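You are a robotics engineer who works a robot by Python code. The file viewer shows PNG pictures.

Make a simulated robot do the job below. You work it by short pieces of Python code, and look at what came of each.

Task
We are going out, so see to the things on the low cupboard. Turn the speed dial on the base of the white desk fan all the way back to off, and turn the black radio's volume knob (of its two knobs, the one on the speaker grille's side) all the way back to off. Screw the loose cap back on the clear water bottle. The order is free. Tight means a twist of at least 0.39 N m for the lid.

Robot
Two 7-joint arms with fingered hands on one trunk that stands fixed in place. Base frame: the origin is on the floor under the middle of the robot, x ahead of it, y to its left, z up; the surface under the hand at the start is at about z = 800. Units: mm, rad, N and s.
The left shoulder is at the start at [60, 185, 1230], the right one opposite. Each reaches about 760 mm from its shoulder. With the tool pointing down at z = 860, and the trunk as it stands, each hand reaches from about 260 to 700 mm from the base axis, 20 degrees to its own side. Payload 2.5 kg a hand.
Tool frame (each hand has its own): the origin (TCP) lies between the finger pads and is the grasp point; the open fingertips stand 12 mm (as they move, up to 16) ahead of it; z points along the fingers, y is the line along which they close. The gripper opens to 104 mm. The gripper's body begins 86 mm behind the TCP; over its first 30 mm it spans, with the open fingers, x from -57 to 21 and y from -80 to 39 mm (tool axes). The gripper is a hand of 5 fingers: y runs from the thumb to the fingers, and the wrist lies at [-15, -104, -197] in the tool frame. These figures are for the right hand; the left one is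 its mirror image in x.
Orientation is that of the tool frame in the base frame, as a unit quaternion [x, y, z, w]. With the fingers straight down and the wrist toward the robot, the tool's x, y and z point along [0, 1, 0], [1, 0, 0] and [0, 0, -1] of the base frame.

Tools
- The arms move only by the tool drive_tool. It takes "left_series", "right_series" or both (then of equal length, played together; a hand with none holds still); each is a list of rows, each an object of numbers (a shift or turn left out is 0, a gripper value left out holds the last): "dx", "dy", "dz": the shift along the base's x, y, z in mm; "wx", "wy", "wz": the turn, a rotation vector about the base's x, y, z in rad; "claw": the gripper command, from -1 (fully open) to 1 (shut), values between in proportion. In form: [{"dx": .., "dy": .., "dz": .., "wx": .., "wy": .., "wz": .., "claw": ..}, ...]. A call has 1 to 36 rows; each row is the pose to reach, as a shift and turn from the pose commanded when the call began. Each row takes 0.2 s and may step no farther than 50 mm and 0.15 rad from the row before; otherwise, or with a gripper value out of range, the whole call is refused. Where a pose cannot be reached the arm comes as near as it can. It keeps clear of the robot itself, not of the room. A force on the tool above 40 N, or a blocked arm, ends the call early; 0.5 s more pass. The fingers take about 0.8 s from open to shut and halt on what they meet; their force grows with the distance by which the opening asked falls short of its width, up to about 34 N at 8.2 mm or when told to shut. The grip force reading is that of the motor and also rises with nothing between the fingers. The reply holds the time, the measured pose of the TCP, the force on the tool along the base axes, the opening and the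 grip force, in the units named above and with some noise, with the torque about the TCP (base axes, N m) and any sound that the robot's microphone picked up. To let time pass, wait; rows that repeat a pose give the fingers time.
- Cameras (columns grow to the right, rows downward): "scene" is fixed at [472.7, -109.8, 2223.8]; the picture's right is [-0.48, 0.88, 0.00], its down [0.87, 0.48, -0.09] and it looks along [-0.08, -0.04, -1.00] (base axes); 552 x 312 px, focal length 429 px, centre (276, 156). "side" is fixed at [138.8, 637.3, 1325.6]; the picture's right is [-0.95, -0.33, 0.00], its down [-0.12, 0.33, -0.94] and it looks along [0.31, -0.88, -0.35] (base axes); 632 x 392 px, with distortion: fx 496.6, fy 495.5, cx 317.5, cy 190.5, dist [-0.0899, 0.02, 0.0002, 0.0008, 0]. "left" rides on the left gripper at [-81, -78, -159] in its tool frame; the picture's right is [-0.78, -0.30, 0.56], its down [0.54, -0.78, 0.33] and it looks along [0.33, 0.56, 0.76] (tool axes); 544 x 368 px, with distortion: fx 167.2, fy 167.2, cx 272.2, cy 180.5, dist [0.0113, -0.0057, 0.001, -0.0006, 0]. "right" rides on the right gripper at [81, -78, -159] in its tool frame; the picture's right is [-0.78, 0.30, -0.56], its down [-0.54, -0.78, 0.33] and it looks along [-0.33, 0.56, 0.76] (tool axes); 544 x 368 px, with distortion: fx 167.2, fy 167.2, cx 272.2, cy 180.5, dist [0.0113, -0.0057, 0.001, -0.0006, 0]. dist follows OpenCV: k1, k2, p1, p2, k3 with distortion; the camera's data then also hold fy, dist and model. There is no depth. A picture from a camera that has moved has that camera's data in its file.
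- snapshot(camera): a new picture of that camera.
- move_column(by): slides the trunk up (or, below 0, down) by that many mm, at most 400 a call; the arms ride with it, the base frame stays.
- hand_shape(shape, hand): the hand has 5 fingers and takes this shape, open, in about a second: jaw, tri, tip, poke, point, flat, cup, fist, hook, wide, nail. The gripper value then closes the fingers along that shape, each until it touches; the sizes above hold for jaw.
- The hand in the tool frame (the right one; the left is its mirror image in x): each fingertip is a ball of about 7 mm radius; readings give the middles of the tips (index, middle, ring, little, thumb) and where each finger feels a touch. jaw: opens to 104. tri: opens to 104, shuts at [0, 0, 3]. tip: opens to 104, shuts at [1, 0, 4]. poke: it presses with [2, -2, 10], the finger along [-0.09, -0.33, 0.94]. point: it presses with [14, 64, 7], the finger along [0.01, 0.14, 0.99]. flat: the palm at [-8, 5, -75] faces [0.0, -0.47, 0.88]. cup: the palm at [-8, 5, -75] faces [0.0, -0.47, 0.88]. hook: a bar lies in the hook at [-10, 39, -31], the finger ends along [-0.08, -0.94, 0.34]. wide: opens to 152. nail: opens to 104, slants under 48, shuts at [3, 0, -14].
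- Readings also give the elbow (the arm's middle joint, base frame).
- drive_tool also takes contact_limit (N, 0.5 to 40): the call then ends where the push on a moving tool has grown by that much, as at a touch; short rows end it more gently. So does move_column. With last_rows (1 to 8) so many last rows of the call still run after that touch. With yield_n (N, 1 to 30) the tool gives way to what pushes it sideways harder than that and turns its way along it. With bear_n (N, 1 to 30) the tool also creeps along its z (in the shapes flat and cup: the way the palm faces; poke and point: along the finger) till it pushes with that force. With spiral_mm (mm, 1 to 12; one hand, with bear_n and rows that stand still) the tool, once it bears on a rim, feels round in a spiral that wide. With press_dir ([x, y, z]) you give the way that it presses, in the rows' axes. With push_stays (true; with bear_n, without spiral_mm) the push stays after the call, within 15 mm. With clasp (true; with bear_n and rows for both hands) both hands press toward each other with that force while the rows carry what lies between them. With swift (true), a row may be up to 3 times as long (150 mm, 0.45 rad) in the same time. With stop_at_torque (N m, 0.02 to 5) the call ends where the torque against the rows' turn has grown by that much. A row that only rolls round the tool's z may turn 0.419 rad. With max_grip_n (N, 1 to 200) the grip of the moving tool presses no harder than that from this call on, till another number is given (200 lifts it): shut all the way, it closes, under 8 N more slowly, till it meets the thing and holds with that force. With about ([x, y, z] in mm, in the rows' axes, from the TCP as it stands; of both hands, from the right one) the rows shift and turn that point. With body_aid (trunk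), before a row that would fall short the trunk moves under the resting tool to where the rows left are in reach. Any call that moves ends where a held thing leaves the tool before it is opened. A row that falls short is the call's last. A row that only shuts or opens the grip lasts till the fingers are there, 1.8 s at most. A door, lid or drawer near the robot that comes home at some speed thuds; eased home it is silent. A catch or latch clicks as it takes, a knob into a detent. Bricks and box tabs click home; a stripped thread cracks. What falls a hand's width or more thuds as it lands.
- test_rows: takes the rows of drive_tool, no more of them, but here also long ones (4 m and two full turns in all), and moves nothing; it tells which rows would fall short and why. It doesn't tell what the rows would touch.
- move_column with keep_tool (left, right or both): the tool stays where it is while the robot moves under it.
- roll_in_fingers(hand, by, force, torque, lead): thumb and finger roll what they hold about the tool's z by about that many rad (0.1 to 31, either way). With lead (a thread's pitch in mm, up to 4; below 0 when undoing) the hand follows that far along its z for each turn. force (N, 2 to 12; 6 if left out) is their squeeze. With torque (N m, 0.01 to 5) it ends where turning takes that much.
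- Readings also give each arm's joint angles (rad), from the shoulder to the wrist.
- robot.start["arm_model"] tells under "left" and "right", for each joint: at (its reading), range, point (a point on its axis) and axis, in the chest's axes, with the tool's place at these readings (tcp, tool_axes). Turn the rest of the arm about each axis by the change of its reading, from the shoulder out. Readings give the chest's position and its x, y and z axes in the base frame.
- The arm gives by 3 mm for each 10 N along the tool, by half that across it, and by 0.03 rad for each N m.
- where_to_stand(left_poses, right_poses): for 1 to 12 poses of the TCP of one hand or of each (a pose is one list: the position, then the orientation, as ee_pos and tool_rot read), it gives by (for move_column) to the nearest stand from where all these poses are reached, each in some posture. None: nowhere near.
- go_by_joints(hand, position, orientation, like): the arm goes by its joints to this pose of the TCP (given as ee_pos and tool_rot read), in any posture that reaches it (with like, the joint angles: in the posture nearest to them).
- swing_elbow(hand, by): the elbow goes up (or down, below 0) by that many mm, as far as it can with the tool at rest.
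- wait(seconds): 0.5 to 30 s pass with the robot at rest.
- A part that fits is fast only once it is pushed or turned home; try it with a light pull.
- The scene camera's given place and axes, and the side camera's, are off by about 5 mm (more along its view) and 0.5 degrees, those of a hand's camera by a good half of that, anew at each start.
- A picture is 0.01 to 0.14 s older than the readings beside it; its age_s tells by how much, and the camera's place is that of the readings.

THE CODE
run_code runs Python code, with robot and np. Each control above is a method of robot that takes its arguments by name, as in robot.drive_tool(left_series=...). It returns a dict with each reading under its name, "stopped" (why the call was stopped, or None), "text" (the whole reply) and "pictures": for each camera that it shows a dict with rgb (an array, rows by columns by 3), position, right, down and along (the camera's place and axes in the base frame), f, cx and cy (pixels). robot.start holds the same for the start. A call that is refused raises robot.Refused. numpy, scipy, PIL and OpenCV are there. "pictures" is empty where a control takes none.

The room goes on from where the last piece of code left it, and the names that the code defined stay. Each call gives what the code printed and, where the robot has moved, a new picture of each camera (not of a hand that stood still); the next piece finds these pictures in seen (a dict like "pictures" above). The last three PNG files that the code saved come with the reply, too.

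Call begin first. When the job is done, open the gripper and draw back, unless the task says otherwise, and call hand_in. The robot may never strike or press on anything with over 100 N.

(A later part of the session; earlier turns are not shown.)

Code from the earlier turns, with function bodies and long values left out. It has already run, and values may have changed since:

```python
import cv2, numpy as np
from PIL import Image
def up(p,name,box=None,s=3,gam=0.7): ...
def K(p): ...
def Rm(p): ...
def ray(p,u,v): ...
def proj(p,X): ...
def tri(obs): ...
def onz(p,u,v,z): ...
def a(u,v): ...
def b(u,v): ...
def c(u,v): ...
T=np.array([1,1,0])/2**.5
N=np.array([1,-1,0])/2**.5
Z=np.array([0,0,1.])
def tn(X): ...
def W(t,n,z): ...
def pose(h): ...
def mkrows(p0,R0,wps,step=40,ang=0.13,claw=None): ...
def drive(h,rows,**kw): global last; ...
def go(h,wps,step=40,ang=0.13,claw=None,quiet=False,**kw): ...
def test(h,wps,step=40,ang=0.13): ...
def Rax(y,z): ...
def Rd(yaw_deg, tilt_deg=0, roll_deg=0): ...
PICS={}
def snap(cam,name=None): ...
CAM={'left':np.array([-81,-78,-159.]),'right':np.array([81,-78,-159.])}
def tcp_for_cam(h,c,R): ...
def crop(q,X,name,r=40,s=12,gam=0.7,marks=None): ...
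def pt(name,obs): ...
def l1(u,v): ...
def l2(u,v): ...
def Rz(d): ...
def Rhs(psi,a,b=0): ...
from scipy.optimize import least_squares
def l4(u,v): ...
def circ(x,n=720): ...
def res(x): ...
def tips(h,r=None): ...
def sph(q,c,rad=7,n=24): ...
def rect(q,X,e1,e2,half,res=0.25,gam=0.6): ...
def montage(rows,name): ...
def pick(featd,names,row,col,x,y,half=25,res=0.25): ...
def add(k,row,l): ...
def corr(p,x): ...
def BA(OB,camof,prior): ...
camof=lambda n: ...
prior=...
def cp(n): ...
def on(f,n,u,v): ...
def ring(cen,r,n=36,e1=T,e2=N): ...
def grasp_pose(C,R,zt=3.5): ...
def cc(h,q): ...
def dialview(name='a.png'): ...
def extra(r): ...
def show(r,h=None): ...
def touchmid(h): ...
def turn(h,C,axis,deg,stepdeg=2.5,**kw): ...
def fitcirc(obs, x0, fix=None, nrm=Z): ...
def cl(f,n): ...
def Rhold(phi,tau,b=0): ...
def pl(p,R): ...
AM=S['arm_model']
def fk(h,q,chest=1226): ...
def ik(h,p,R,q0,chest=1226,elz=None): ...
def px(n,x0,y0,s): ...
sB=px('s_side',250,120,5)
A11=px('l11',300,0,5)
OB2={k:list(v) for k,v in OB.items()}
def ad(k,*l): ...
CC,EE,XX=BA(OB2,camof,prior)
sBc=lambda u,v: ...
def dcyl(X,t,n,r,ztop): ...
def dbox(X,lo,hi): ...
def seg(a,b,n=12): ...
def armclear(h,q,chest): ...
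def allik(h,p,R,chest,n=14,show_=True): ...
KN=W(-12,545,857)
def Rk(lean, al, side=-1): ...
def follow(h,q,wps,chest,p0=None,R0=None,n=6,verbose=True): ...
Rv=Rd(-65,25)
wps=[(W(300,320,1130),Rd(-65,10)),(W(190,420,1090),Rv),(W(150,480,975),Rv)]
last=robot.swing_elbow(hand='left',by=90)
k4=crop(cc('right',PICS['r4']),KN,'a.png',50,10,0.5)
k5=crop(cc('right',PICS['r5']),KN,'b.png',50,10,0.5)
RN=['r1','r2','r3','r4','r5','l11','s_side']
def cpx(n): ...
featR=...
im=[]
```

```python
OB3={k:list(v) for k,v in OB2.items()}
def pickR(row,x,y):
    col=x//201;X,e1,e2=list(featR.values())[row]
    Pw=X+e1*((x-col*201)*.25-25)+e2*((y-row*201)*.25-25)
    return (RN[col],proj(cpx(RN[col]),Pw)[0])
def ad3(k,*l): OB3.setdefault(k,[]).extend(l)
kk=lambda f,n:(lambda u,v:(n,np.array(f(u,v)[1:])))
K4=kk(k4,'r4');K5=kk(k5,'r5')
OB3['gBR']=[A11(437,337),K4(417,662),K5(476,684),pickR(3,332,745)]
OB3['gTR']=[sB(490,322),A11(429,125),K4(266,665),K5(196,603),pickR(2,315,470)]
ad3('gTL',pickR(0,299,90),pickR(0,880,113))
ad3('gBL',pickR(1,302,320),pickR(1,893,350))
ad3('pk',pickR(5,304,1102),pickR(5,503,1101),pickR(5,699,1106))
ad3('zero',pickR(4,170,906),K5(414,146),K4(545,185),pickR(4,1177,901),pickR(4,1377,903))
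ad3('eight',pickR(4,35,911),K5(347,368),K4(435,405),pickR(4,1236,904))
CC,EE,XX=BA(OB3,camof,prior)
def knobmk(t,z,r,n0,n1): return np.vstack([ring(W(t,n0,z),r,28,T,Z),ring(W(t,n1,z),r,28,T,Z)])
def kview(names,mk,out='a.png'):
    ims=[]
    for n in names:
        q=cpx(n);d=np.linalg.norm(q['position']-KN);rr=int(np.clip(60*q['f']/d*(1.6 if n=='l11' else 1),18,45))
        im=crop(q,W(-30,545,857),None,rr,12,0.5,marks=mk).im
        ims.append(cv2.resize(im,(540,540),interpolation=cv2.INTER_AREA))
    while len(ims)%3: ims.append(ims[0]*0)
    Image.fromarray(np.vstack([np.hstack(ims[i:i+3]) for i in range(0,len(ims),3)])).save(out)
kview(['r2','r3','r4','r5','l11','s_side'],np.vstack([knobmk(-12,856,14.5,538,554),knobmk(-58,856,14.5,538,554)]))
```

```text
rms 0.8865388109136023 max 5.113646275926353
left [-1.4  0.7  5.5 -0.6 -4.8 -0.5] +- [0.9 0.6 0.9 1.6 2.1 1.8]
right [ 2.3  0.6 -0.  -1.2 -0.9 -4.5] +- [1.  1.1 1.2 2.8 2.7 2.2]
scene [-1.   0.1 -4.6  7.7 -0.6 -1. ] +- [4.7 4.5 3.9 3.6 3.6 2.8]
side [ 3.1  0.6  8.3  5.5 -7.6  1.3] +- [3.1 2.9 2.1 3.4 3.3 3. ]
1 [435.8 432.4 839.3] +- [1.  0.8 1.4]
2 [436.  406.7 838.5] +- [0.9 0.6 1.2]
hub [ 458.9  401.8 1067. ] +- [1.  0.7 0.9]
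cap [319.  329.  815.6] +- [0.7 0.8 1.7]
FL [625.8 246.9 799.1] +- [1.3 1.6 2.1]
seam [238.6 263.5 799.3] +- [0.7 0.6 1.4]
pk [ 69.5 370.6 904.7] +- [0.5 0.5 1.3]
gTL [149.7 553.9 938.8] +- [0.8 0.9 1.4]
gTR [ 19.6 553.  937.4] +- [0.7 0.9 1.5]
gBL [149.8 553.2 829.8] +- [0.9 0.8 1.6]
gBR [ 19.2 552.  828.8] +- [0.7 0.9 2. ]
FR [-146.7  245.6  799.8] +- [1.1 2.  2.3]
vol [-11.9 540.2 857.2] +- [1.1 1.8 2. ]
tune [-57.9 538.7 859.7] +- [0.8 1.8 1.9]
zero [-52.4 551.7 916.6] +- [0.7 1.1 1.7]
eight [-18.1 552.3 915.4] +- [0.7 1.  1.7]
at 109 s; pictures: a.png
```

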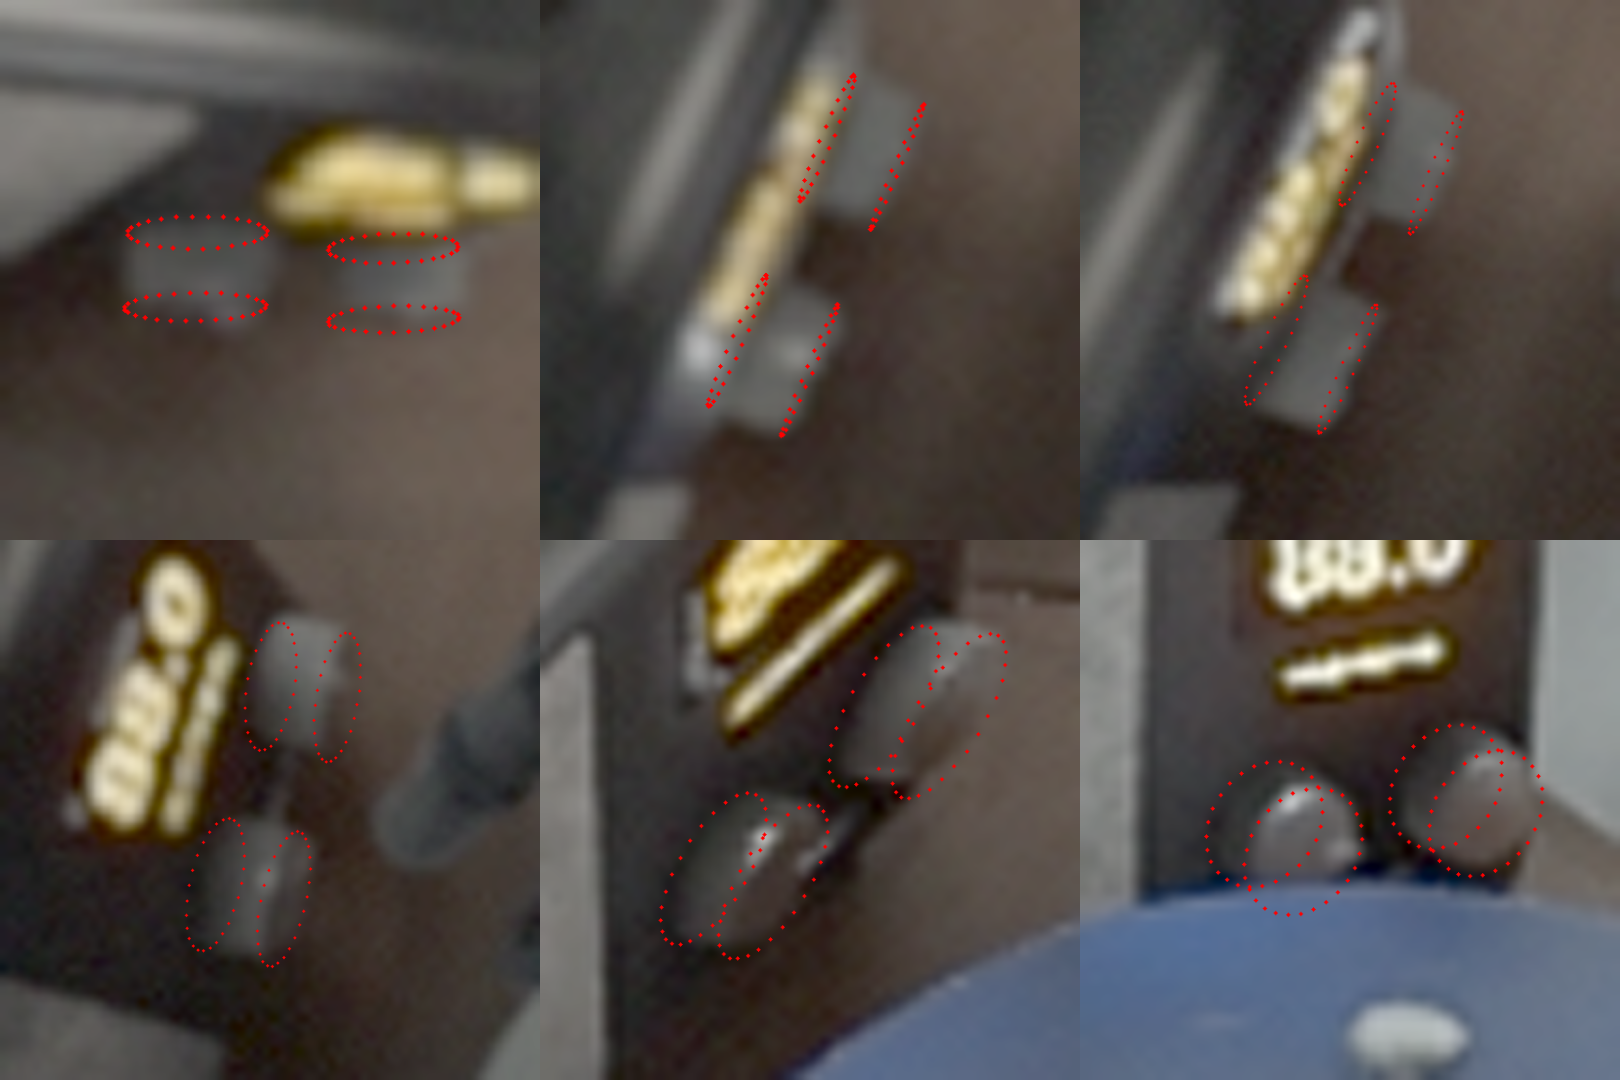

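```python
KN=W(-12.8,543.5,857.5)
go('right',[(W(0,495,950),Rk(-10,28))],step=15)
last=robot.hand_shape(shape='poke',hand='right'); print(last['right_fingertips'])
Rp=Rk(-10,26)
ft=np.array(last['right_fingertips'][0])
def ppose(X,R=None):
    R=R or Rp
    return X-R.apply(ft)
wps=[(ppose(KN+W(0,-10,60)),Rp),(ppose(KN+W(0,0,21)),Rp),(ppose(KN+W(-12,0,17)),Rp),(ppose(KN+W(15,0,15)),Rp)]
np.set_printoptions(precision=2,suppress=True)
follow('right',np.array(last['right_joint angles']),wps,last['chest position'][2])
np.set_printoptions(precision=1,suppress=True)
test('right',wps)
```

```text
t 109.8 stopped: None
  right tnz [ -1.1 494.2 950.3] F [-0.2, 0.3, 0.0] M [-0.02, -0.03, -0.01] w 45.5 gf 0.0 elbow [-106.7  425.5 1319.3] J [-0.937, 2.33, 0.375, 2.173, -1.791, 1.379, 0.63]
  >> ["right joints allow a turn about the tool's z of: [4.189, -1.396]"]
[[1.8, 5.7, 4.6], [-9.1, -4.0, -41.6], [-24.6, -6.7, -50.7], [-37.6, -7.7, -57.8], [11.1, 2.1, -37.9]]
   [-1.03  2.31  0.35  2.   -1.82  1.29  0.49] 0.0 el [-107.  431. 1304.] wr [  65.  430. 1108.] {'flask': ('wrist', 71), 'radio': ('wrist', 67)}
   [-1.13  2.47  0.23  1.88 -1.78  1.07  0.55] 0.0 el [ -60.  432. 1297.] wr [  65.  440. 1069.] {'flask': ('wrist', 78), 'pot': ('wrist', 54), 'radio': ('wrist', 38)}
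   [-1.13  2.46  0.2   1.9  -1.82  1.05  0.57] 0.0 el [ -66.  433. 1297.] wr [  53.  440. 1065.] {'flask': ('wrist', 70), 'pot': ('wrist', 51), 'radio': ('wrist', 37)}
   [-1.13  2.55  0.21  1.86 -1.72  1.    0.55] 0.061 el [ -43.  428. 1302.] wr [  75.  441. 1069.] {'pot': ('wrist', 53), 'radio': ('wrist', 38)}
every row is in reach
right fingertips at the last pose, as now bent (base frame): [[386.0, -383.0, 872.0], [368.0, -360.0, 910.0], [357.0, -344.0, 913.0], [347.0, -334.0, 913.0], [377.0, -377.0, 915.0]]
at 111 s; pictures: scene, right, side
```

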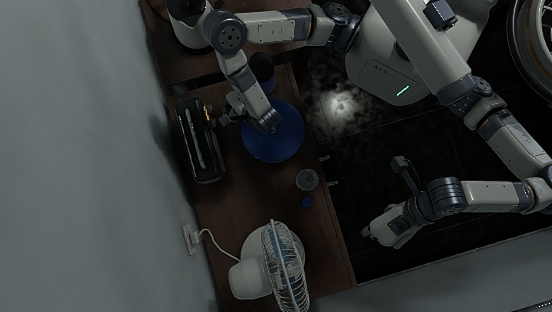

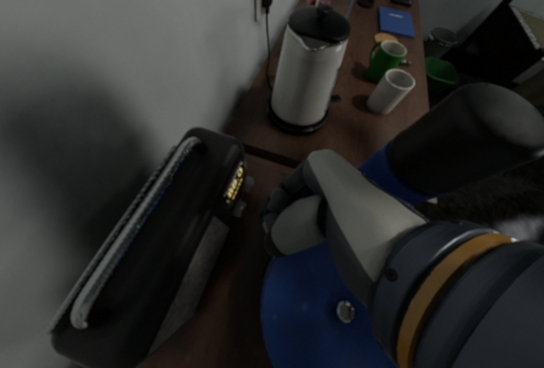

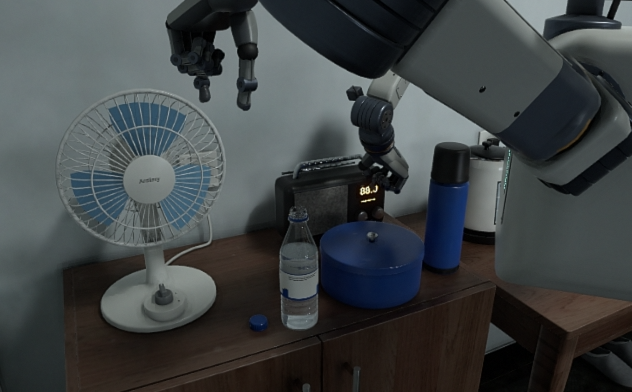

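```python
def rc(): 
    q=np.array(last['right_joint angles']);print('  clear',armclear('right',q,last['chest position'][2]),'chest',last['chest position'][2])
last=robot.move_column(by=70,keep_tool='right');show(last,'right');rc()
go('right',[(ppose(KN+W(0,-15,60)),Rp)],step=12,contact_limit=3);rc()
if not last['stopped']: go('right',[(ppose(KN+W(0,-2,42)),Rp)],step=8,contact_limit=3);rc()
def knobview(name='a.png'):
    q=cc('right',snap('right'));tp=tips('right')
    mk=np.vstack([knobmk(-12.8,857.5,14.5,538,553),sph(q,tp[0])])
    i1=crop(q,KN+W(-10,0,10),None,45,9,0.5,marks=mk).im
    s_=corr(snap('side'),CC['side']+EE['s_side'])
    i2=crop(s_,KN+W(-10,0,30),None,45,9,0.5).im
    Image.fromarray(np.hstack([i1,i2])).save(name);print('  tip rel knob',tn(tp[0]-KN))
knobview()
```

```text
t 112.9 stopped: None
  right tnz [ -0.3 494.  949.1] F [0.8, -0.8, 0.3] M [-0.01, 0.0, 0.01] w 0.0 gf 0.0 elbow [ -40.9  431.5 1360.2] J [-1.157, 2.538, 0.272, 2.044, -1.85, 1.129, 0.805]
  clear {'flask': ('wrist', 55)} chest 1290.1
t 113.8 stopped: None
  right tnz [ -2.1 502.9 944.6] F [-0.4, -0.6, -0.3] M [0.01, -0.03, 0.01] w 0.0 gf 0.1 elbow [ -38.4  428.4 1361.6] J [-1.154, 2.559, 0.234, 2.007, -1.824, 1.079, 0.766]
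  >> ['right hand out of reach, approached as far as the arm can: row 2 (row 2: joint 1, 2 at its end (1 is at the shoulder); short by 11.0 mm and 0.017 rad)', "right joints allow a turn about the tool's z of: [4.014, 0.0]"]
  clear {'flask': ('wrist', 57)} chest 1288.9
t 114.3 stopped: None
  right tnz [ -4.4 505.  943. ] F [-0.2, 1.0, 0.6] M [0.0, -0.02, 0.02] w 0.0 gf 0.1 elbow [ -40.   428.6 1363. ] J [-1.152, 2.55, 0.232, 1.998, -1.82, 1.07, 0.745]
  >> ['right hand out of reach, approached as far as the arm can: row 1 (row 1: joint 1, 2 at its end (1 is at the shoulder); short by 6.0 mm and 0.0 rad)', "right joints allow a turn about the tool's z of: [4.189, 0.0]"]
  clear {'flask': ('wrist', 58)} chest 1288.9
  tip rel knob [  7.8 -35.1  83.6]
at 114 s; pictures: scene, right, left, side, a.png
```

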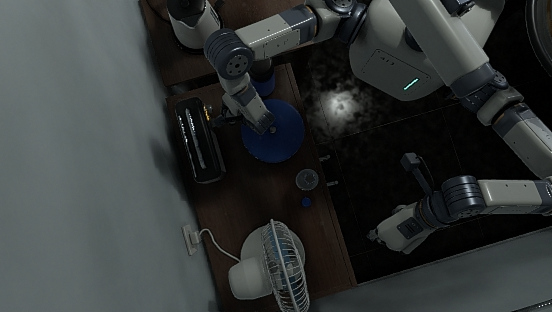

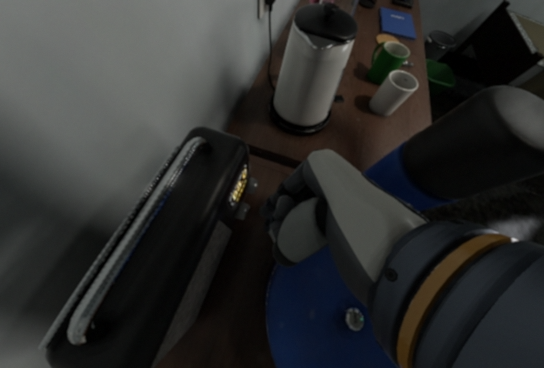

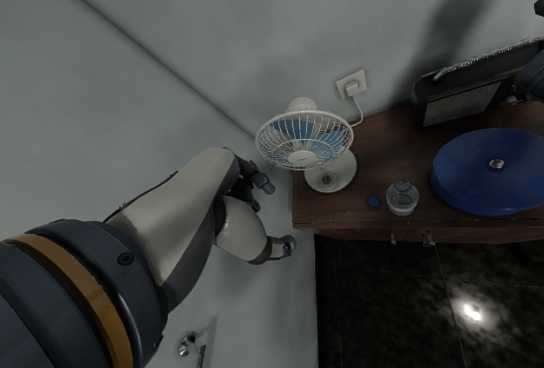

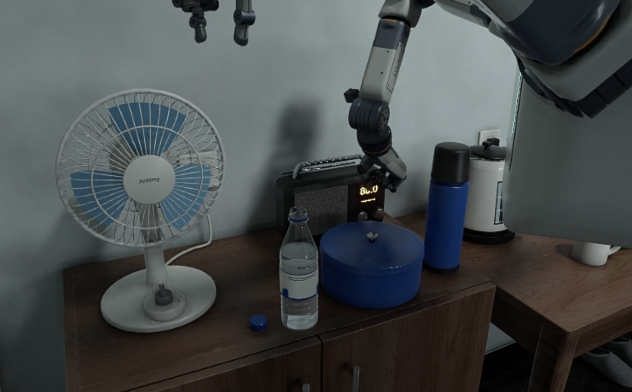

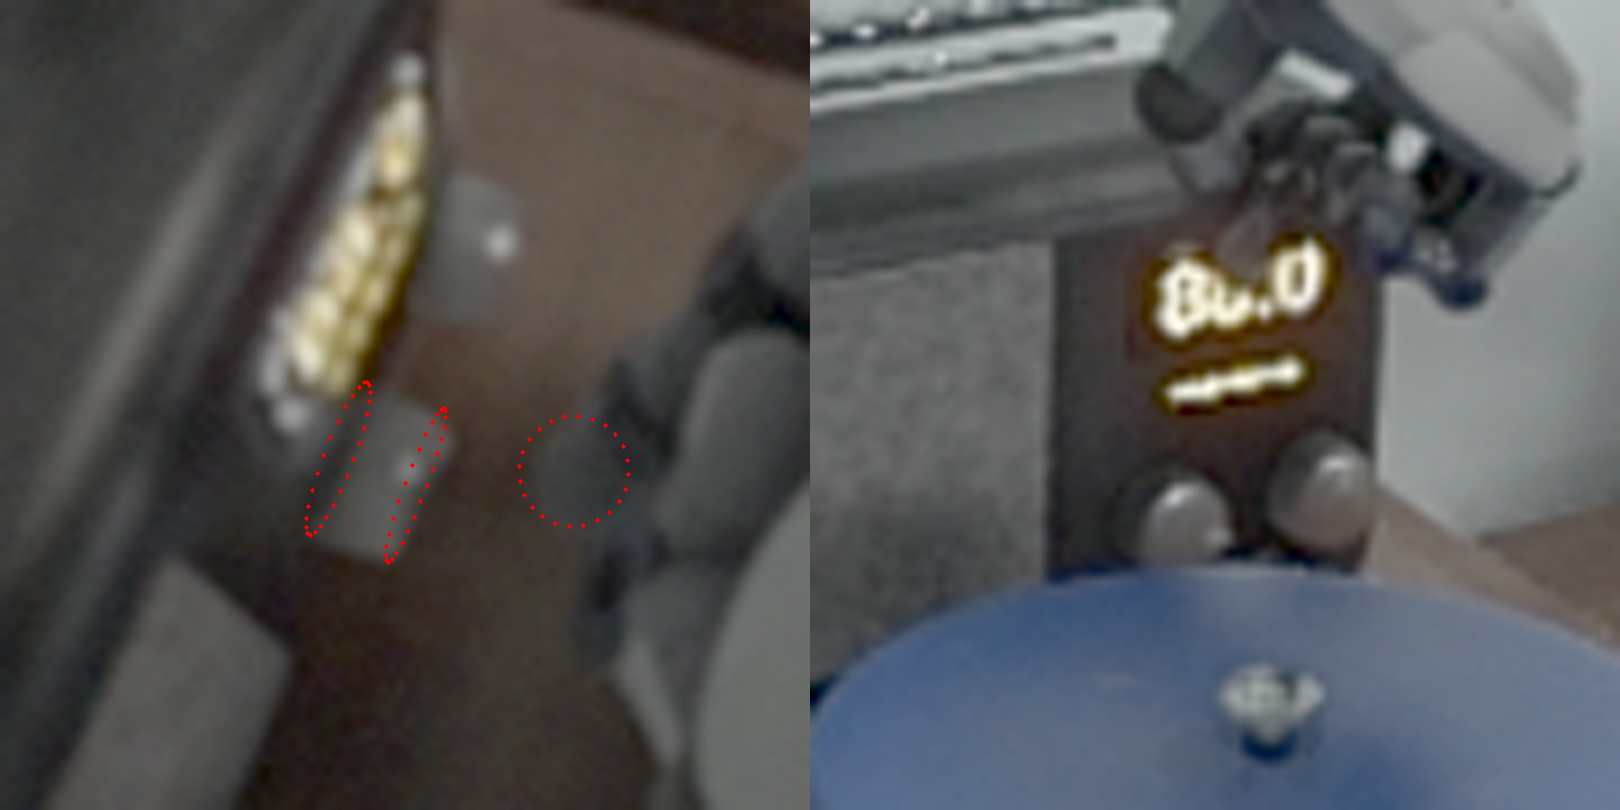

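```python
np.set_printoptions(precision=2,suppress=True)
qn=np.array(last['right_joint angles'])
def swivel(h,p,R,q,chest,q2s):
    rg=np.array(AM[h]['range'])
    for q2 in q2s:
        def res(x):
            a_,b_,pts=fk(h,x,chest)
            return list((a_-p)/100)+list((b_*R.inv()).as_rotvec()*2)+[(x[2]-q2)*0.3]
        s=least_squares(res,np.clip(q,rg[:,0]+.03,rg[:,1]-.03),bounds=(rg[:,0]+.02,rg[:,1]-.02));q=s.x
        pts=fk(h,q,chest)[2];print('  ',q,'%.3f'%np.linalg.norm(s.fun[:6]),tn(pts[3]).round(),armclear(h,q,chest))
for ch in (1289,1226):
    print('now',ch);swivel('right',*pose('right'),qn,ch,[0.2,0,-0.3,-0.7,-1.2,-1.8,-2.3])
    print('target',ch);swivel('right',ppose(KN+W(0,0,21)),Rp,qn,ch,[0.2,0,-0.3,-0.7,-1.2,-1.8,-2.3])
```

```text
now 1289
   [-1.13  2.55  0.21  2.01 -1.82  1.05  0.74] 0.031 [ -43.  428. 1367.] {'flask': ('wrist', 57)}
   [-1.13  2.55  0.21  2.01 -1.82  1.04  0.74] 0.032 [ -43.  428. 1367.] {'flask': ('wrist', 56)}
   [-1.13  2.55  0.2   2.01 -1.83  1.04  0.74] 0.037 [ -43.  428. 1367.] {'flask': ('wrist', 55)}
   [-1.12  2.55  0.19  2.02 -1.84  1.02  0.74] 0.059 [ -44.  428. 1369.] {'flask': ('wrist', 54)}
   [-1.11  2.55  0.17  2.02 -1.85  1.    0.75] 0.090 [ -45.  427. 1372.] {'flask': ('wrist', 52)}
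   [-1.09  2.55  0.14  2.04 -1.86  0.97  0.75] 0.127 [ -46.  426. 1376.] {'flask': ('wrist', 49)}
   [-1.07  2.55  0.12  2.04 -1.87  0.94  0.75] 0.157 [ -48.  425. 1379.] {'flask': ('wrist', 47)}
target 1289
   [-1.13  2.55  0.04  1.88 -1.8   0.75  0.59] 0.455 [ -46.  429. 1366.] {'flask': ('wrist', 65), 'radio': ('wrist', 59)}
   [-1.13  2.55  0.04  1.88 -1.8   0.74  0.59] 0.455 [ -46.  429. 1366.] {'flask': ('wrist', 64), 'radio': ('wrist', 58)}
   [-1.13  2.55  0.03  1.88 -1.81  0.74  0.59] 0.455 [ -46.  429. 1366.] {'flask': ('wrist', 64), 'radio': ('wrist', 58)}
   [-1.13  2.55  0.03  1.88 -1.81  0.73  0.6 ] 0.456 [ -46.  429. 1366.] {'flask': ('wrist', 63), 'radio': ('wrist', 57)}
   [-1.13  2.55  0.02  1.88 -1.82  0.72  0.6 ] 0.458 [ -46.  429. 1366.] {'flask': ('wrist', 62), 'radio': ('wrist', 56)}
   [-1.13  2.55  0.01  1.88 -1.83  0.7   0.61] 0.460 [ -46.  429. 1366.] {'flask': ('wrist', 61), 'radio': ('wrist', 56)}
   [-1.13  2.55  0.    1.88 -1.84  0.69  0.62] 0.464 [ -46.  429. 1366.] {'flask': ('wrist', 61), 'radio': ('wrist', 55)}
now 1226
   [-0.89  2.5   0.2   2.12 -1.71  1.16  0.62] 0.000 [ -72.  415. 1347.] {'flask': ('wrist', 58)}
   [-0.88  2.55  0.15  2.12 -1.69  1.1   0.62] 0.010 [ -62.  410. 1355.] {'flask': ('wrist', 57)}
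   [-0.87  2.55  0.14  2.13 -1.7   1.08  0.62] 0.029 [ -64.  409. 1357.] {'flask': ('wrist', 56)}
   [-0.85  2.55  0.12  2.13 -1.7   1.06  0.62] 0.055 [ -65.  408. 1359.] {'flask': ('wrist', 54)}
   [-0.84  2.55  0.1   2.14 -1.71  1.04  0.61] 0.086 [ -67.  407. 1362.] {'flask': ('wrist', 52)}
   [-0.82  2.55  0.07  2.15 -1.72  1.01  0.61] 0.124 [ -69.  405. 1365.] {'flask': ('wrist', 49)}
   [-0.8   2.55  0.05  2.16 -1.73  0.98  0.61] 0.155 [ -71.  403. 1367.] {'flask': ('wrist', 46)}
target 1226
   [-1.13  2.51  0.2   1.88 -1.76  1.03  0.56] 0.000 [ -51.  430. 1302.] {'flask': ('wrist', 78), 'pot': ('wrist', 54), 'radio': ('wrist', 38)}
   [-1.12  2.55  0.16  1.88 -1.75  0.98  0.57] 0.010 [ -44.  428. 1306.] {'flask': ('wrist', 77), 'pot': ('wrist', 54), 'radio': ('wrist', 38)}
   [-1.11  2.55  0.15  1.89 -1.75  0.97  0.57] 0.029 [ -45.  427. 1308.] {'flask': ('wrist', 76), 'pot': ('wrist', 55), 'radio': ('wrist', 38)}
   [-1.1   2.55  0.13  1.89 -1.75  0.95  0.57] 0.053 [ -46.  427. 1310.] {'flask': ('wrist', 75), 'pot': ('wrist', 56), 'radio': ('wrist', 38)}
   [-1.09  2.55  0.11  1.9  -1.76  0.93  0.57] 0.082 [ -47.  426. 1313.] {'flask': ('wrist', 73), 'pot': ('wrist', 58), 'radio': ('wrist', 38)}
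   [-1.07  2.55  0.09  1.92 -1.77  0.9   0.58] 0.118 [ -49.  425. 1316.] {'flask': ('wrist', 71), 'pot': ('wrist', 59), 'radio': ('wrist', 38)}
   [-1.06  2.55  0.07  1.92 -1.78  0.88  0.58] 0.147 [ -50.  425. 1319.] {'flask': ('wrist', 69), 'pot': ('wrist', 61), 'radio': ('wrist', 38)}
at 114 s; pictures: none, as the robot has not moved
```

```python
def swivel(h,p,R,q,chest,vals,j=1):
    rg=np.array(AM[h]['range'])
    for v in vals:
        def res(x):
            a_,b_,pts=fk(h,x,chest)
            return list((a_-p)/100)+list((b_*R.inv()).as_rotvec()*2)+[(x[j]-v)*0.05]
        s=least_squares(res,np.clip(q,rg[:,0]+.03,rg[:,1]-.03),bounds=(rg[:,0]+.02,rg[:,1]-.02));q=s.x
        pts=fk(h,q,chest)[2];print('  ',q,'%.3f'%np.linalg.norm(s.fun[:6]),tn(pts[3]).round(),armclear(h,q,chest))
for ch in (1226,1170):
  for lean in (-10,-20):
    R=Rk(lean,24)
    print('target',ch,lean);swivel('right',ppose(KN+W(0,0,21),R),R,qn,ch,[2.4,2.2,2.0,1.8,1.6,1.4])
```

```text
target 1226 -10
   [-1.13  2.46  0.24  1.86 -1.75  1.06  0.49] 0.000 [ -64.  433. 1299.] {'pot': ('wrist', 57), 'radio': ('wrist', 36)}
   [-1.13  2.46  0.24  1.86 -1.75  1.06  0.49] 0.001 [ -64.  433. 1299.] {'pot': ('wrist', 57), 'radio': ('wrist', 36)}
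   [-1.13  2.46  0.24  1.86 -1.76  1.06  0.49] 0.002 [ -65.  433. 1299.] {'pot': ('wrist', 57), 'radio': ('wrist', 36)}
   [-1.13  2.45  0.24  1.86 -1.76  1.06  0.48] 0.003 [ -66.  433. 1298.] {'pot': ('wrist', 57), 'radio': ('wrist', 36)}
   [-1.13  2.45  0.24  1.86 -1.76  1.06  0.48] 0.004 [ -66.  433. 1298.] {'pot': ('wrist', 57), 'radio': ('wrist', 36)}
   [-1.13  2.45  0.25  1.86 -1.76  1.07  0.48] 0.005 [ -67.  433. 1298.] {'pot': ('wrist', 57), 'radio': ('wrist', 36)}
target 1226 -20
   [-1.02  2.4   0.1   1.95 -1.87  0.86  0.58] 0.000 [ -88.  429. 1315.] {'flask': ('wrist', 66), 'pot': ('wrist', 63), 'radio': ('wrist', 37)}
   [-1.08  2.2   0.29  1.95 -1.96  1.06  0.49] 0.000 [-132.  433. 1287.] {'flask': ('fore', 61), 'pot': ('wrist', 63), 'radio': ('wrist', 37)}
   [-1.13  2.11  0.4   1.95 -2.    1.14  0.45] 0.000 [-150.  433. 1272.] {'flask': ('fore', 58), 'pot': ('wrist', 63), 'radio': ('wrist', 37)}
   [-1.13  2.11  0.41  1.95 -2.    1.14  0.45] 0.001 [-150.  433. 1271.] {'flask': ('fore', 58), 'pot': ('wrist', 63), 'radio': ('wrist', 37)}
   [-1.13  2.11  0.41  1.95 -2.    1.14  0.45] 0.002 [-150.  433. 1271.] {'flask': ('fore', 58), 'pot': ('wrist', 63), 'radio': ('wrist', 37)}
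   [-1.13  2.11  0.41  1.95 -2.    1.14  0.45] 0.002 [-150.  433. 1271.] {'flask': ('fore', 58), 'pot': ('wrist', 63), 'radio': ('wrist', 37)}
target 1170 -10
   [-0.91  2.4   0.22  1.96 -1.69  1.17  0.38] 0.000 [ -94.  421. 1278.] {'flask': ('fore', 78), 'pot': ('wrist', 57), 'radio': ('wrist', 36)}
   [-1.02  2.2   0.45  1.96 -1.81  1.39  0.34] 0.000 [-133.  430. 1242.] {'flask': ('fore', 64), 'pot': ('wrist', 57), 'radio': ('wrist', 36)}
   [-1.13  2.09  0.63  1.96 -1.89  1.51  0.31] 0.000 [-152.  432. 1217.] {'flask': ('fore', 53), 'pot': ('wrist', 57), 'radio': ('wrist', 36)}
   [-1.13  2.09  0.63  1.96 -1.89  1.51  0.31] 0.001 [-152.  432. 1217.] {'flask': ('fore', 53), 'pot': ('wrist', 57), 'radio': ('wrist', 36)}
   [-1.13  2.09  0.63  1.96 -1.89  1.51  0.31] 0.001 [-152.  432. 1217.] {'flask': ('fore', 53), 'pot': ('wrist', 57), 'radio': ('wrist', 36)}
   [-1.13  2.09  0.63  1.96 -1.89  1.51  0.31] 0.002 [-152.  432. 1217.] {'flask': ('fore', 53), 'pot': ('wrist', 57), 'radio': ('wrist', 36)}
target 1170 -20
   [-0.76  2.4   0.02  2.05 -1.74  0.91  0.44] 0.000 [-109.  410. 1300.] {'flask': ('fore', 63), 'pot': ('wrist', 63), 'radio': ('wrist', 37)}
   [-0.79  2.2   0.18  2.05 -1.83  1.12  0.39] 0.000 [-150.  417. 1269.] {'flask': ('fore', 56), 'pot': ('wrist', 63), 'radio': ('wrist', 37)}
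   [-0.91  2.    0.42  2.05 -1.93  1.32  0.32] 0.000 [-185.  419. 1229.] {'flask': ('fore', 44), 'pot': ('wrist', 63), 'radio': ('wrist', 37)}
   [-1.13  1.88  0.72  2.05 -2.    1.46  0.26] 0.000 [-203.  417. 1196.] {'flask': ('fore', 32), 'pot': ('wrist', 63), 'radio': ('wrist', 37)}
   [-1.13  1.88  0.72  2.05 -2.    1.46  0.26] 0.001 [-203.  417. 1196.] {'flask': ('fore', 32), 'pot': ('wrist', 63), 'radio': ('wrist', 37)}
   [-1.13  1.88  0.72  2.05 -2.    1.46  0.26] 0.001 [-203.  417. 1196.] {'flask': ('fore', 32), 'pot': ('wrist', 63), 'radio': ('wrist', 37)}
at 114 s; pictures: none, as the robot has not moved
```

```python
np.set_printoptions(precision=1,suppress=True)
go('right',[(pose('right')[0]+W(0,-5,15),None)],step=10)
last=robot.move_column(by=-110,keep_tool='right');show(last);rc()
Rp=Rk(-17,24)
go('right',[(ppose(KN+W(0,-15,62)),Rp)],step=12,contact_limit=3);rc()
if not last['stopped']: go('right',[(ppose(KN+W(0,-2,42)),Rp)],step=8,contact_limit=3);rc()
knobview()
```

```text
t 115.1 stopped: None
  right tnz [ -4.6 499.1 958.7] F [0.8, 0.5, -0.5] M [0.02, 0.01, 0.0] w 0.0 gf 0.1 elbow [ -53.5  431.3 1369.9] J [-1.124, 2.496, 0.269, 2.044, -1.833, 1.14, 0.738]
  >> ["right joints allow a turn about the tool's z of: [4.014, -0.175]"]
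t 117.4 stopped: None
  left tnz [ 390.1  209.8 1182.2] F [0.0, -0.4, -0.5] M [0.02, -0.01, 0.02] w 53.5 gf 0.0 elbow [ 415.1 -131.5 1301.7] J [2.293, 0.909, -1.684, 1.929, 1.73, -1.351, 0.714]
  right tnz [ -4.4 499.1 959.3] F [0.3, -0.3, -0.5] M [-0.01, 0.02, 0.0] w 0.0 gf 0.0 elbow [-112.1  395.7 1333.8] J [-0.66, 2.426, 0.223, 2.204, -1.6, 1.306, 0.489]
  clear {'flask': ('wrist', 55)} chest 1182.2
t 119.6 stopped: None
  right tnz [ -9.1 526.1 924. ] F [0.6, -0.7, -0.5] M [0.03, -0.01, 0.0] w 0.0 gf 0.0 elbow [-148.8  409.8 1300.4] J [-0.702, 2.234, 0.185, 2.119, -1.752, 1.222, 0.389]
  >> ["right joints allow a turn about the tool's z of: [4.363, -1.222]"]
  clear {'flask': ('wrist', 60), 'radio': ('wrist', 72)} chest 1181.9
t 121.0 stopped: None
  right tnz [ -7.9 538.4 903.9] F [-0.1, -0.6, -0.3] M [-0.01, 0.02, 0.01] w 0.0 gf 0.1 elbow [-143.8  416.8 1287.1] J [-0.794, 2.239, 0.202, 2.047, -1.778, 1.169, 0.372]
  >> ["right joints allow a turn about the tool's z of: [4.363, -1.222]"]
  clear {'flask': ('wrist', 69), 'radio': ('wrist', 50)} chest 1181.9
  tip rel knob [ 4.6 -1.8 44.3]
at 121 s; pictures: scene, right, left, side, a.png
```

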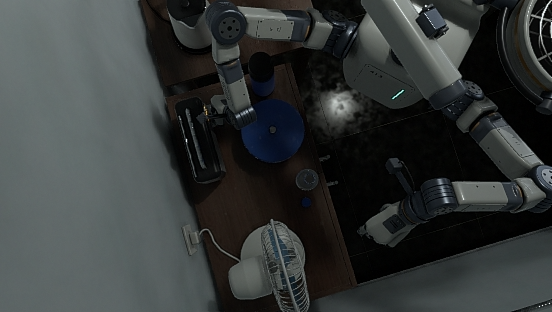

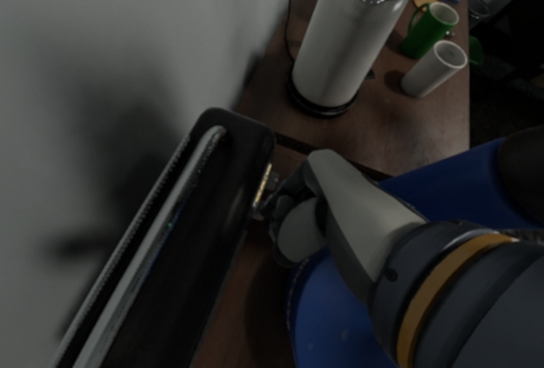

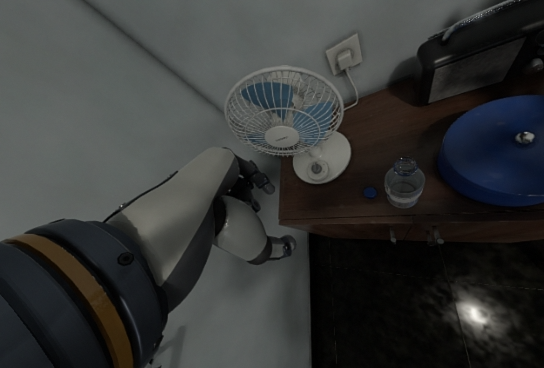

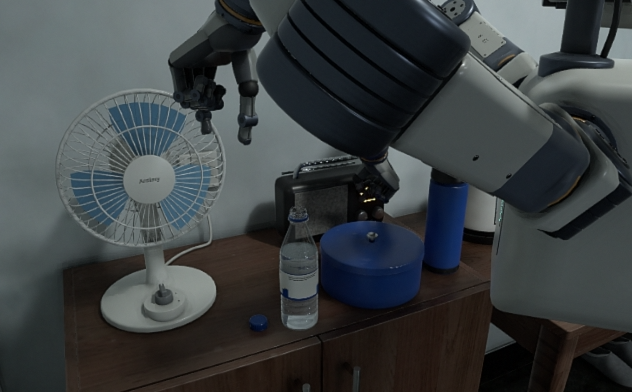

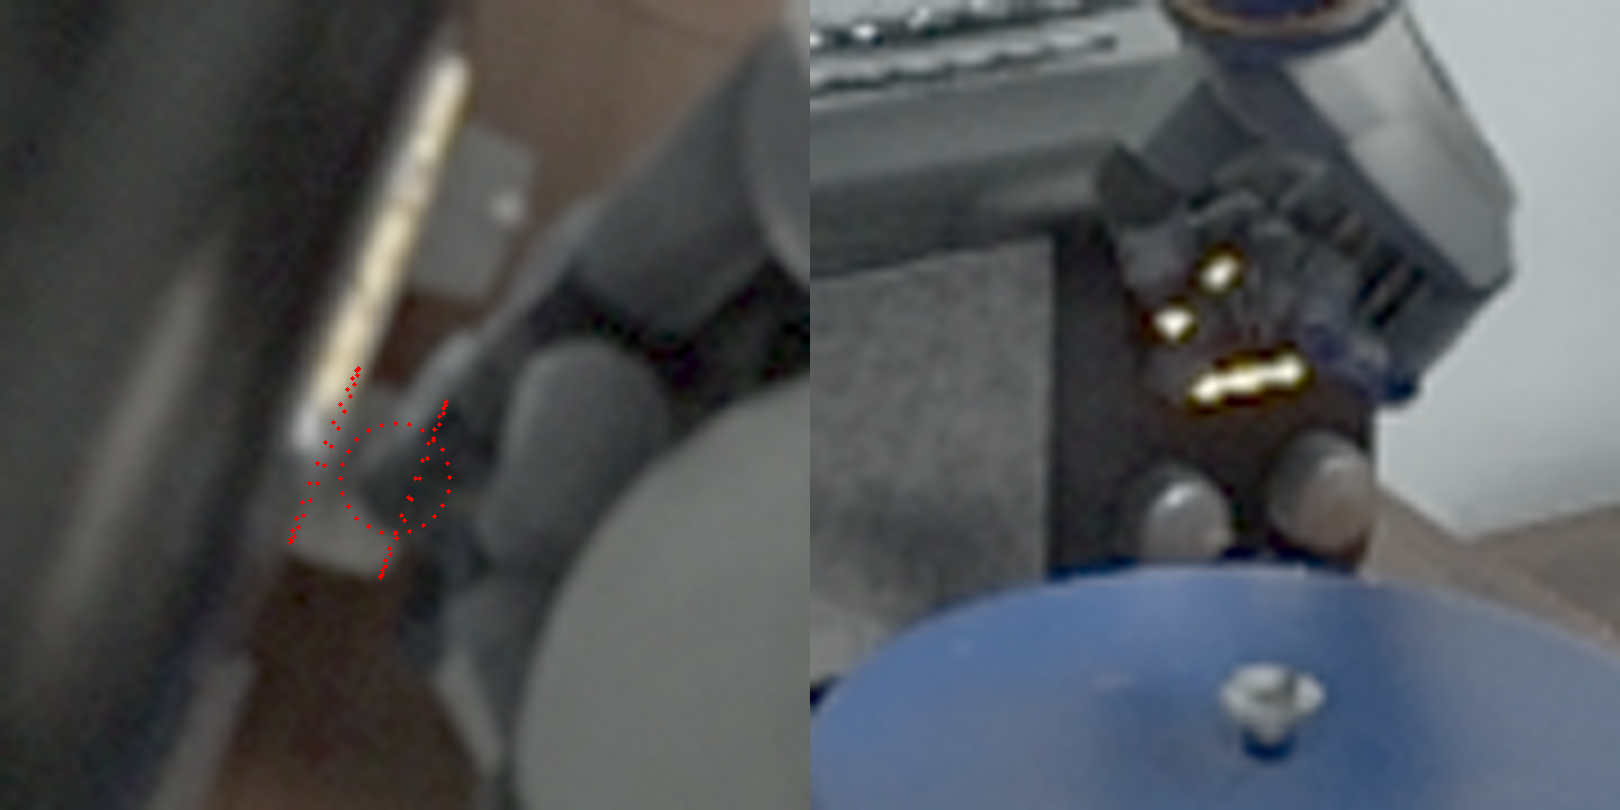

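```python
ft=np.array(last['right_fingertips'][0]);print(ft)
go('right',[(ppose(KN+W(0,0.5,28)),Rp)],step=5,contact_limit=2.5)
print(tn(tips('right')[0]-KN))
if not last['stopped']: go('right',[(ppose(KN+W(0,0.5,15)),Rp)],step=0.8,contact_limit=2.5)
print(last.get('right_touch'),last['right_fingertips'][0])
knobview()
```

```text
[2.2 0.9 3.1]
t 122.3 stopped: None
  right tnz [-12.7 539.5 886.8] F [-0.1, 0.0, 0.0] M [-0.04, 0.0, -0.02] w 0.0 gf 0.0 elbow [-138.2  423.6 1278.4] J [-0.857, 2.238, 0.202, 2.023, -1.815, 1.134, 0.401]
  >> ["right joints allow a turn about the tool's z of: [3.491, -1.222]"]
[-0.2 -0.7 27.2]
t 125.9 stopped: stopped in row 15 (right hand): the force on the tool changed by as much as was asked; the commanded pose now lies on the row's line, as far along as the tool got
  right tnz [-10.7 540.4 878.8] F [-0.2, 1.1, 1.3] M [-0.02, -0.04, 0.0] w 0.0 gf 0.1 elbow [-131.3  425.2 1273.1] J [-0.897, 2.246, 0.213, 2.005, -1.829, 1.115, 0.417]
  >> ['right_touch: [[-2.9, 1.6, 9.5], -, -, -, -]', "right joints allow a turn about the tool's z of: [3.491, -1.222]", 'heard: click', "stopped in row 15 (right hand): the force on the tool changed by as much as was asked; the commanded pose now lies on the row's line, as far along as the tool got"]
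[[-2.9, 1.6, 9.5], None, None, None, None] [2.0, -0.4, 2.8]
  tip rel knob [ 3.  -0.1 19.7]
at 126 s; pictures: scene, right, side, a.png
```

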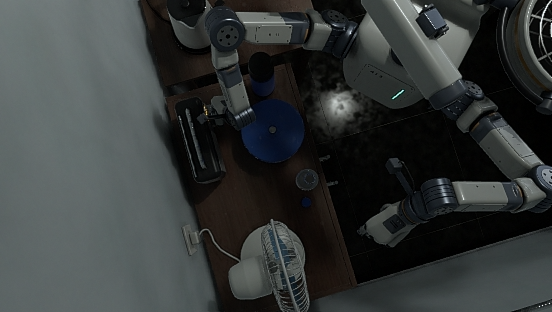

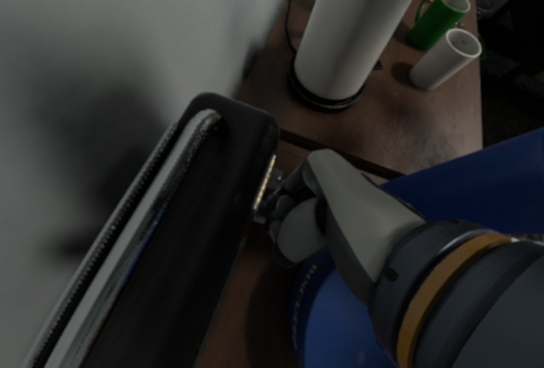

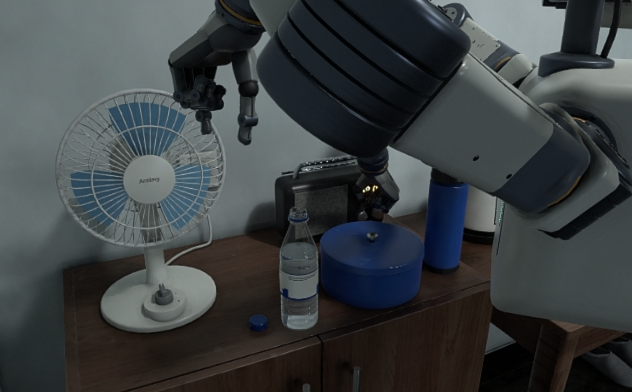

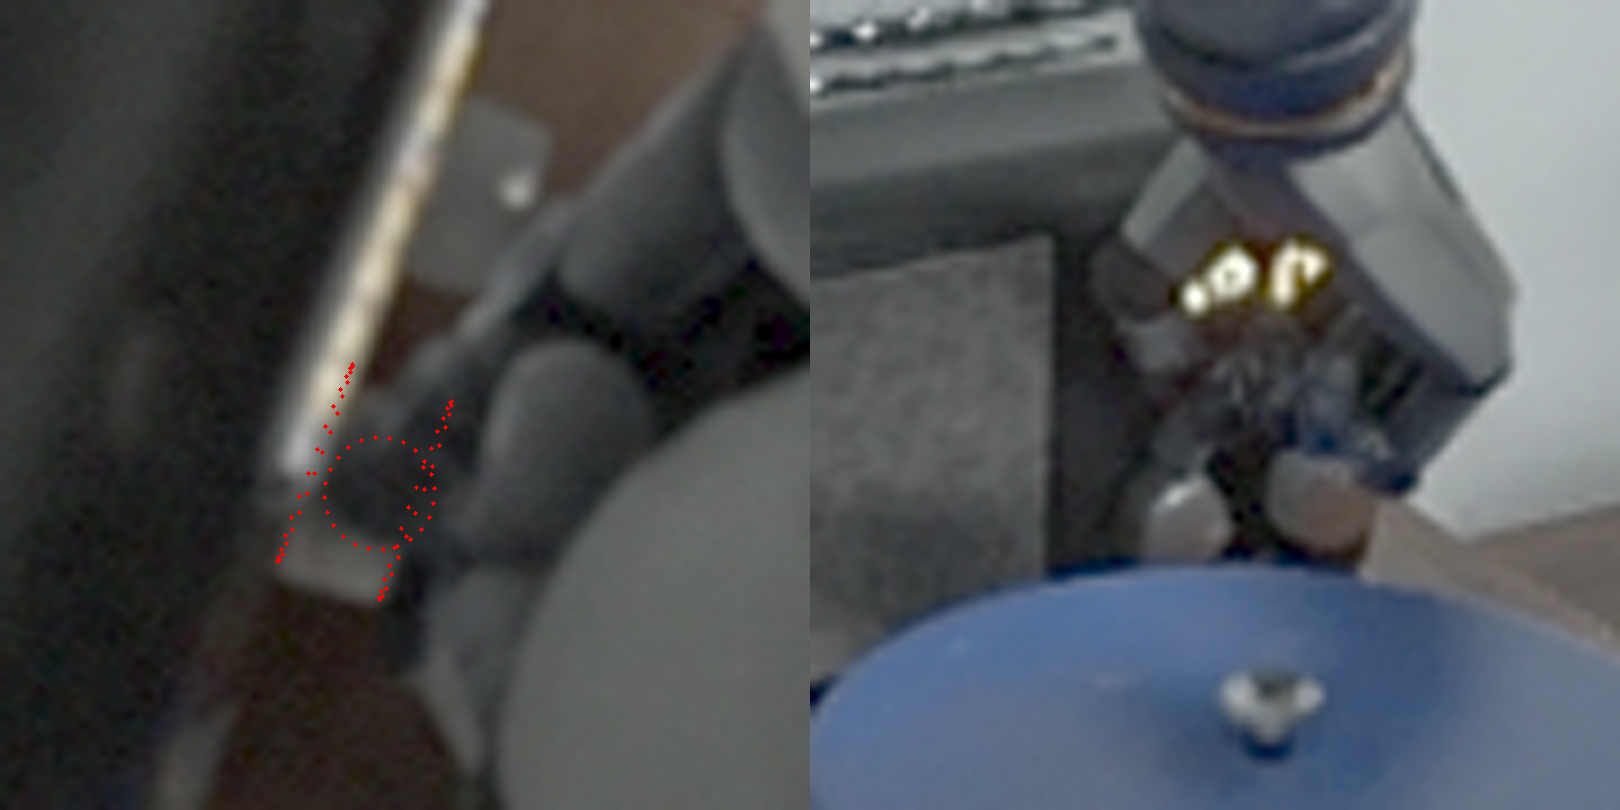

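```python
KC=W(-12.5,543.5,856.3);RK=21.0
def arcp(th,r=RK): th=np.radians(th);return KC+W(-r*np.cos(th),0,r*np.sin(th))
def state():
    tp=tips('right')[0]-KC;d=tn(tp);th=np.degrees(np.arctan2(d[2],-d[0]))
    F=np.array(last.get('right_mean force',last['right_force']));print('  tip',d,'theta %.0f r %.1f'%(th,np.hypot(d[0],d[2])),'F tnz',tn(F),'ft',last['right_fingertips'][0],'touch',last.get('right_touch'))
    return th
def stroke(th1,N_=5,dth=2.5,hold=3,**kw):
    th0=state();n=int(np.ceil(abs(th1-th0)/dth));rows=[dict(dx=0.,dy=0.,dz=0.)]*hold
    for th in np.linspace(th0,th1,n+1)[1:]:
        d=arcp(th)-arcp(th0);rows.append(dict(dx=float(d[0]),dy=float(d[1]),dz=float(d[2])))
    rows+=[rows[-1]]*2
    r=drive('right',rows,bear_n=N_,press_dir=[0,0,-1],**kw);show(r,'right');state()
stroke(122)
knobview()
```

```text
tip [ 2.7 -0.1 20.9] theta 97 r 21.1 F tnz [ 0.6 -0.9  1.3] ft [2.0, -0.4, 2.8] touch [[-2.9, 1.6, 9.5], None, None, None, None]
t 129.0 stopped: None
  right tnz [ -1.9 540.3 875.1] F [1.6, 2.5, 4.2] M [0.02, -0.01, 0.03] w 0.0 gf 0.1 elbow [-121.   426.  1274.3] J [-0.939, 2.276, 0.244, 1.984, -1.82, 1.108, 0.433]
  >> ['right_touch: [[4.2, 4.7, 10.9], -, -, -, -]', "right joints allow a turn about the tool's z of: [3.491, -1.222]"]
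  tip [10.4 -0.3 15.5] theta 124 r 18.6 F tnz [ 2.5 -0.5  4.4] ft [1.4, 1.2, 4.0] touch [[4.2, 4.7, 10.9], None, None, None, None]
  tip rel knob [10.7 -0.3 14.3]
at 129 s; pictures: scene, right, side, a.png
```

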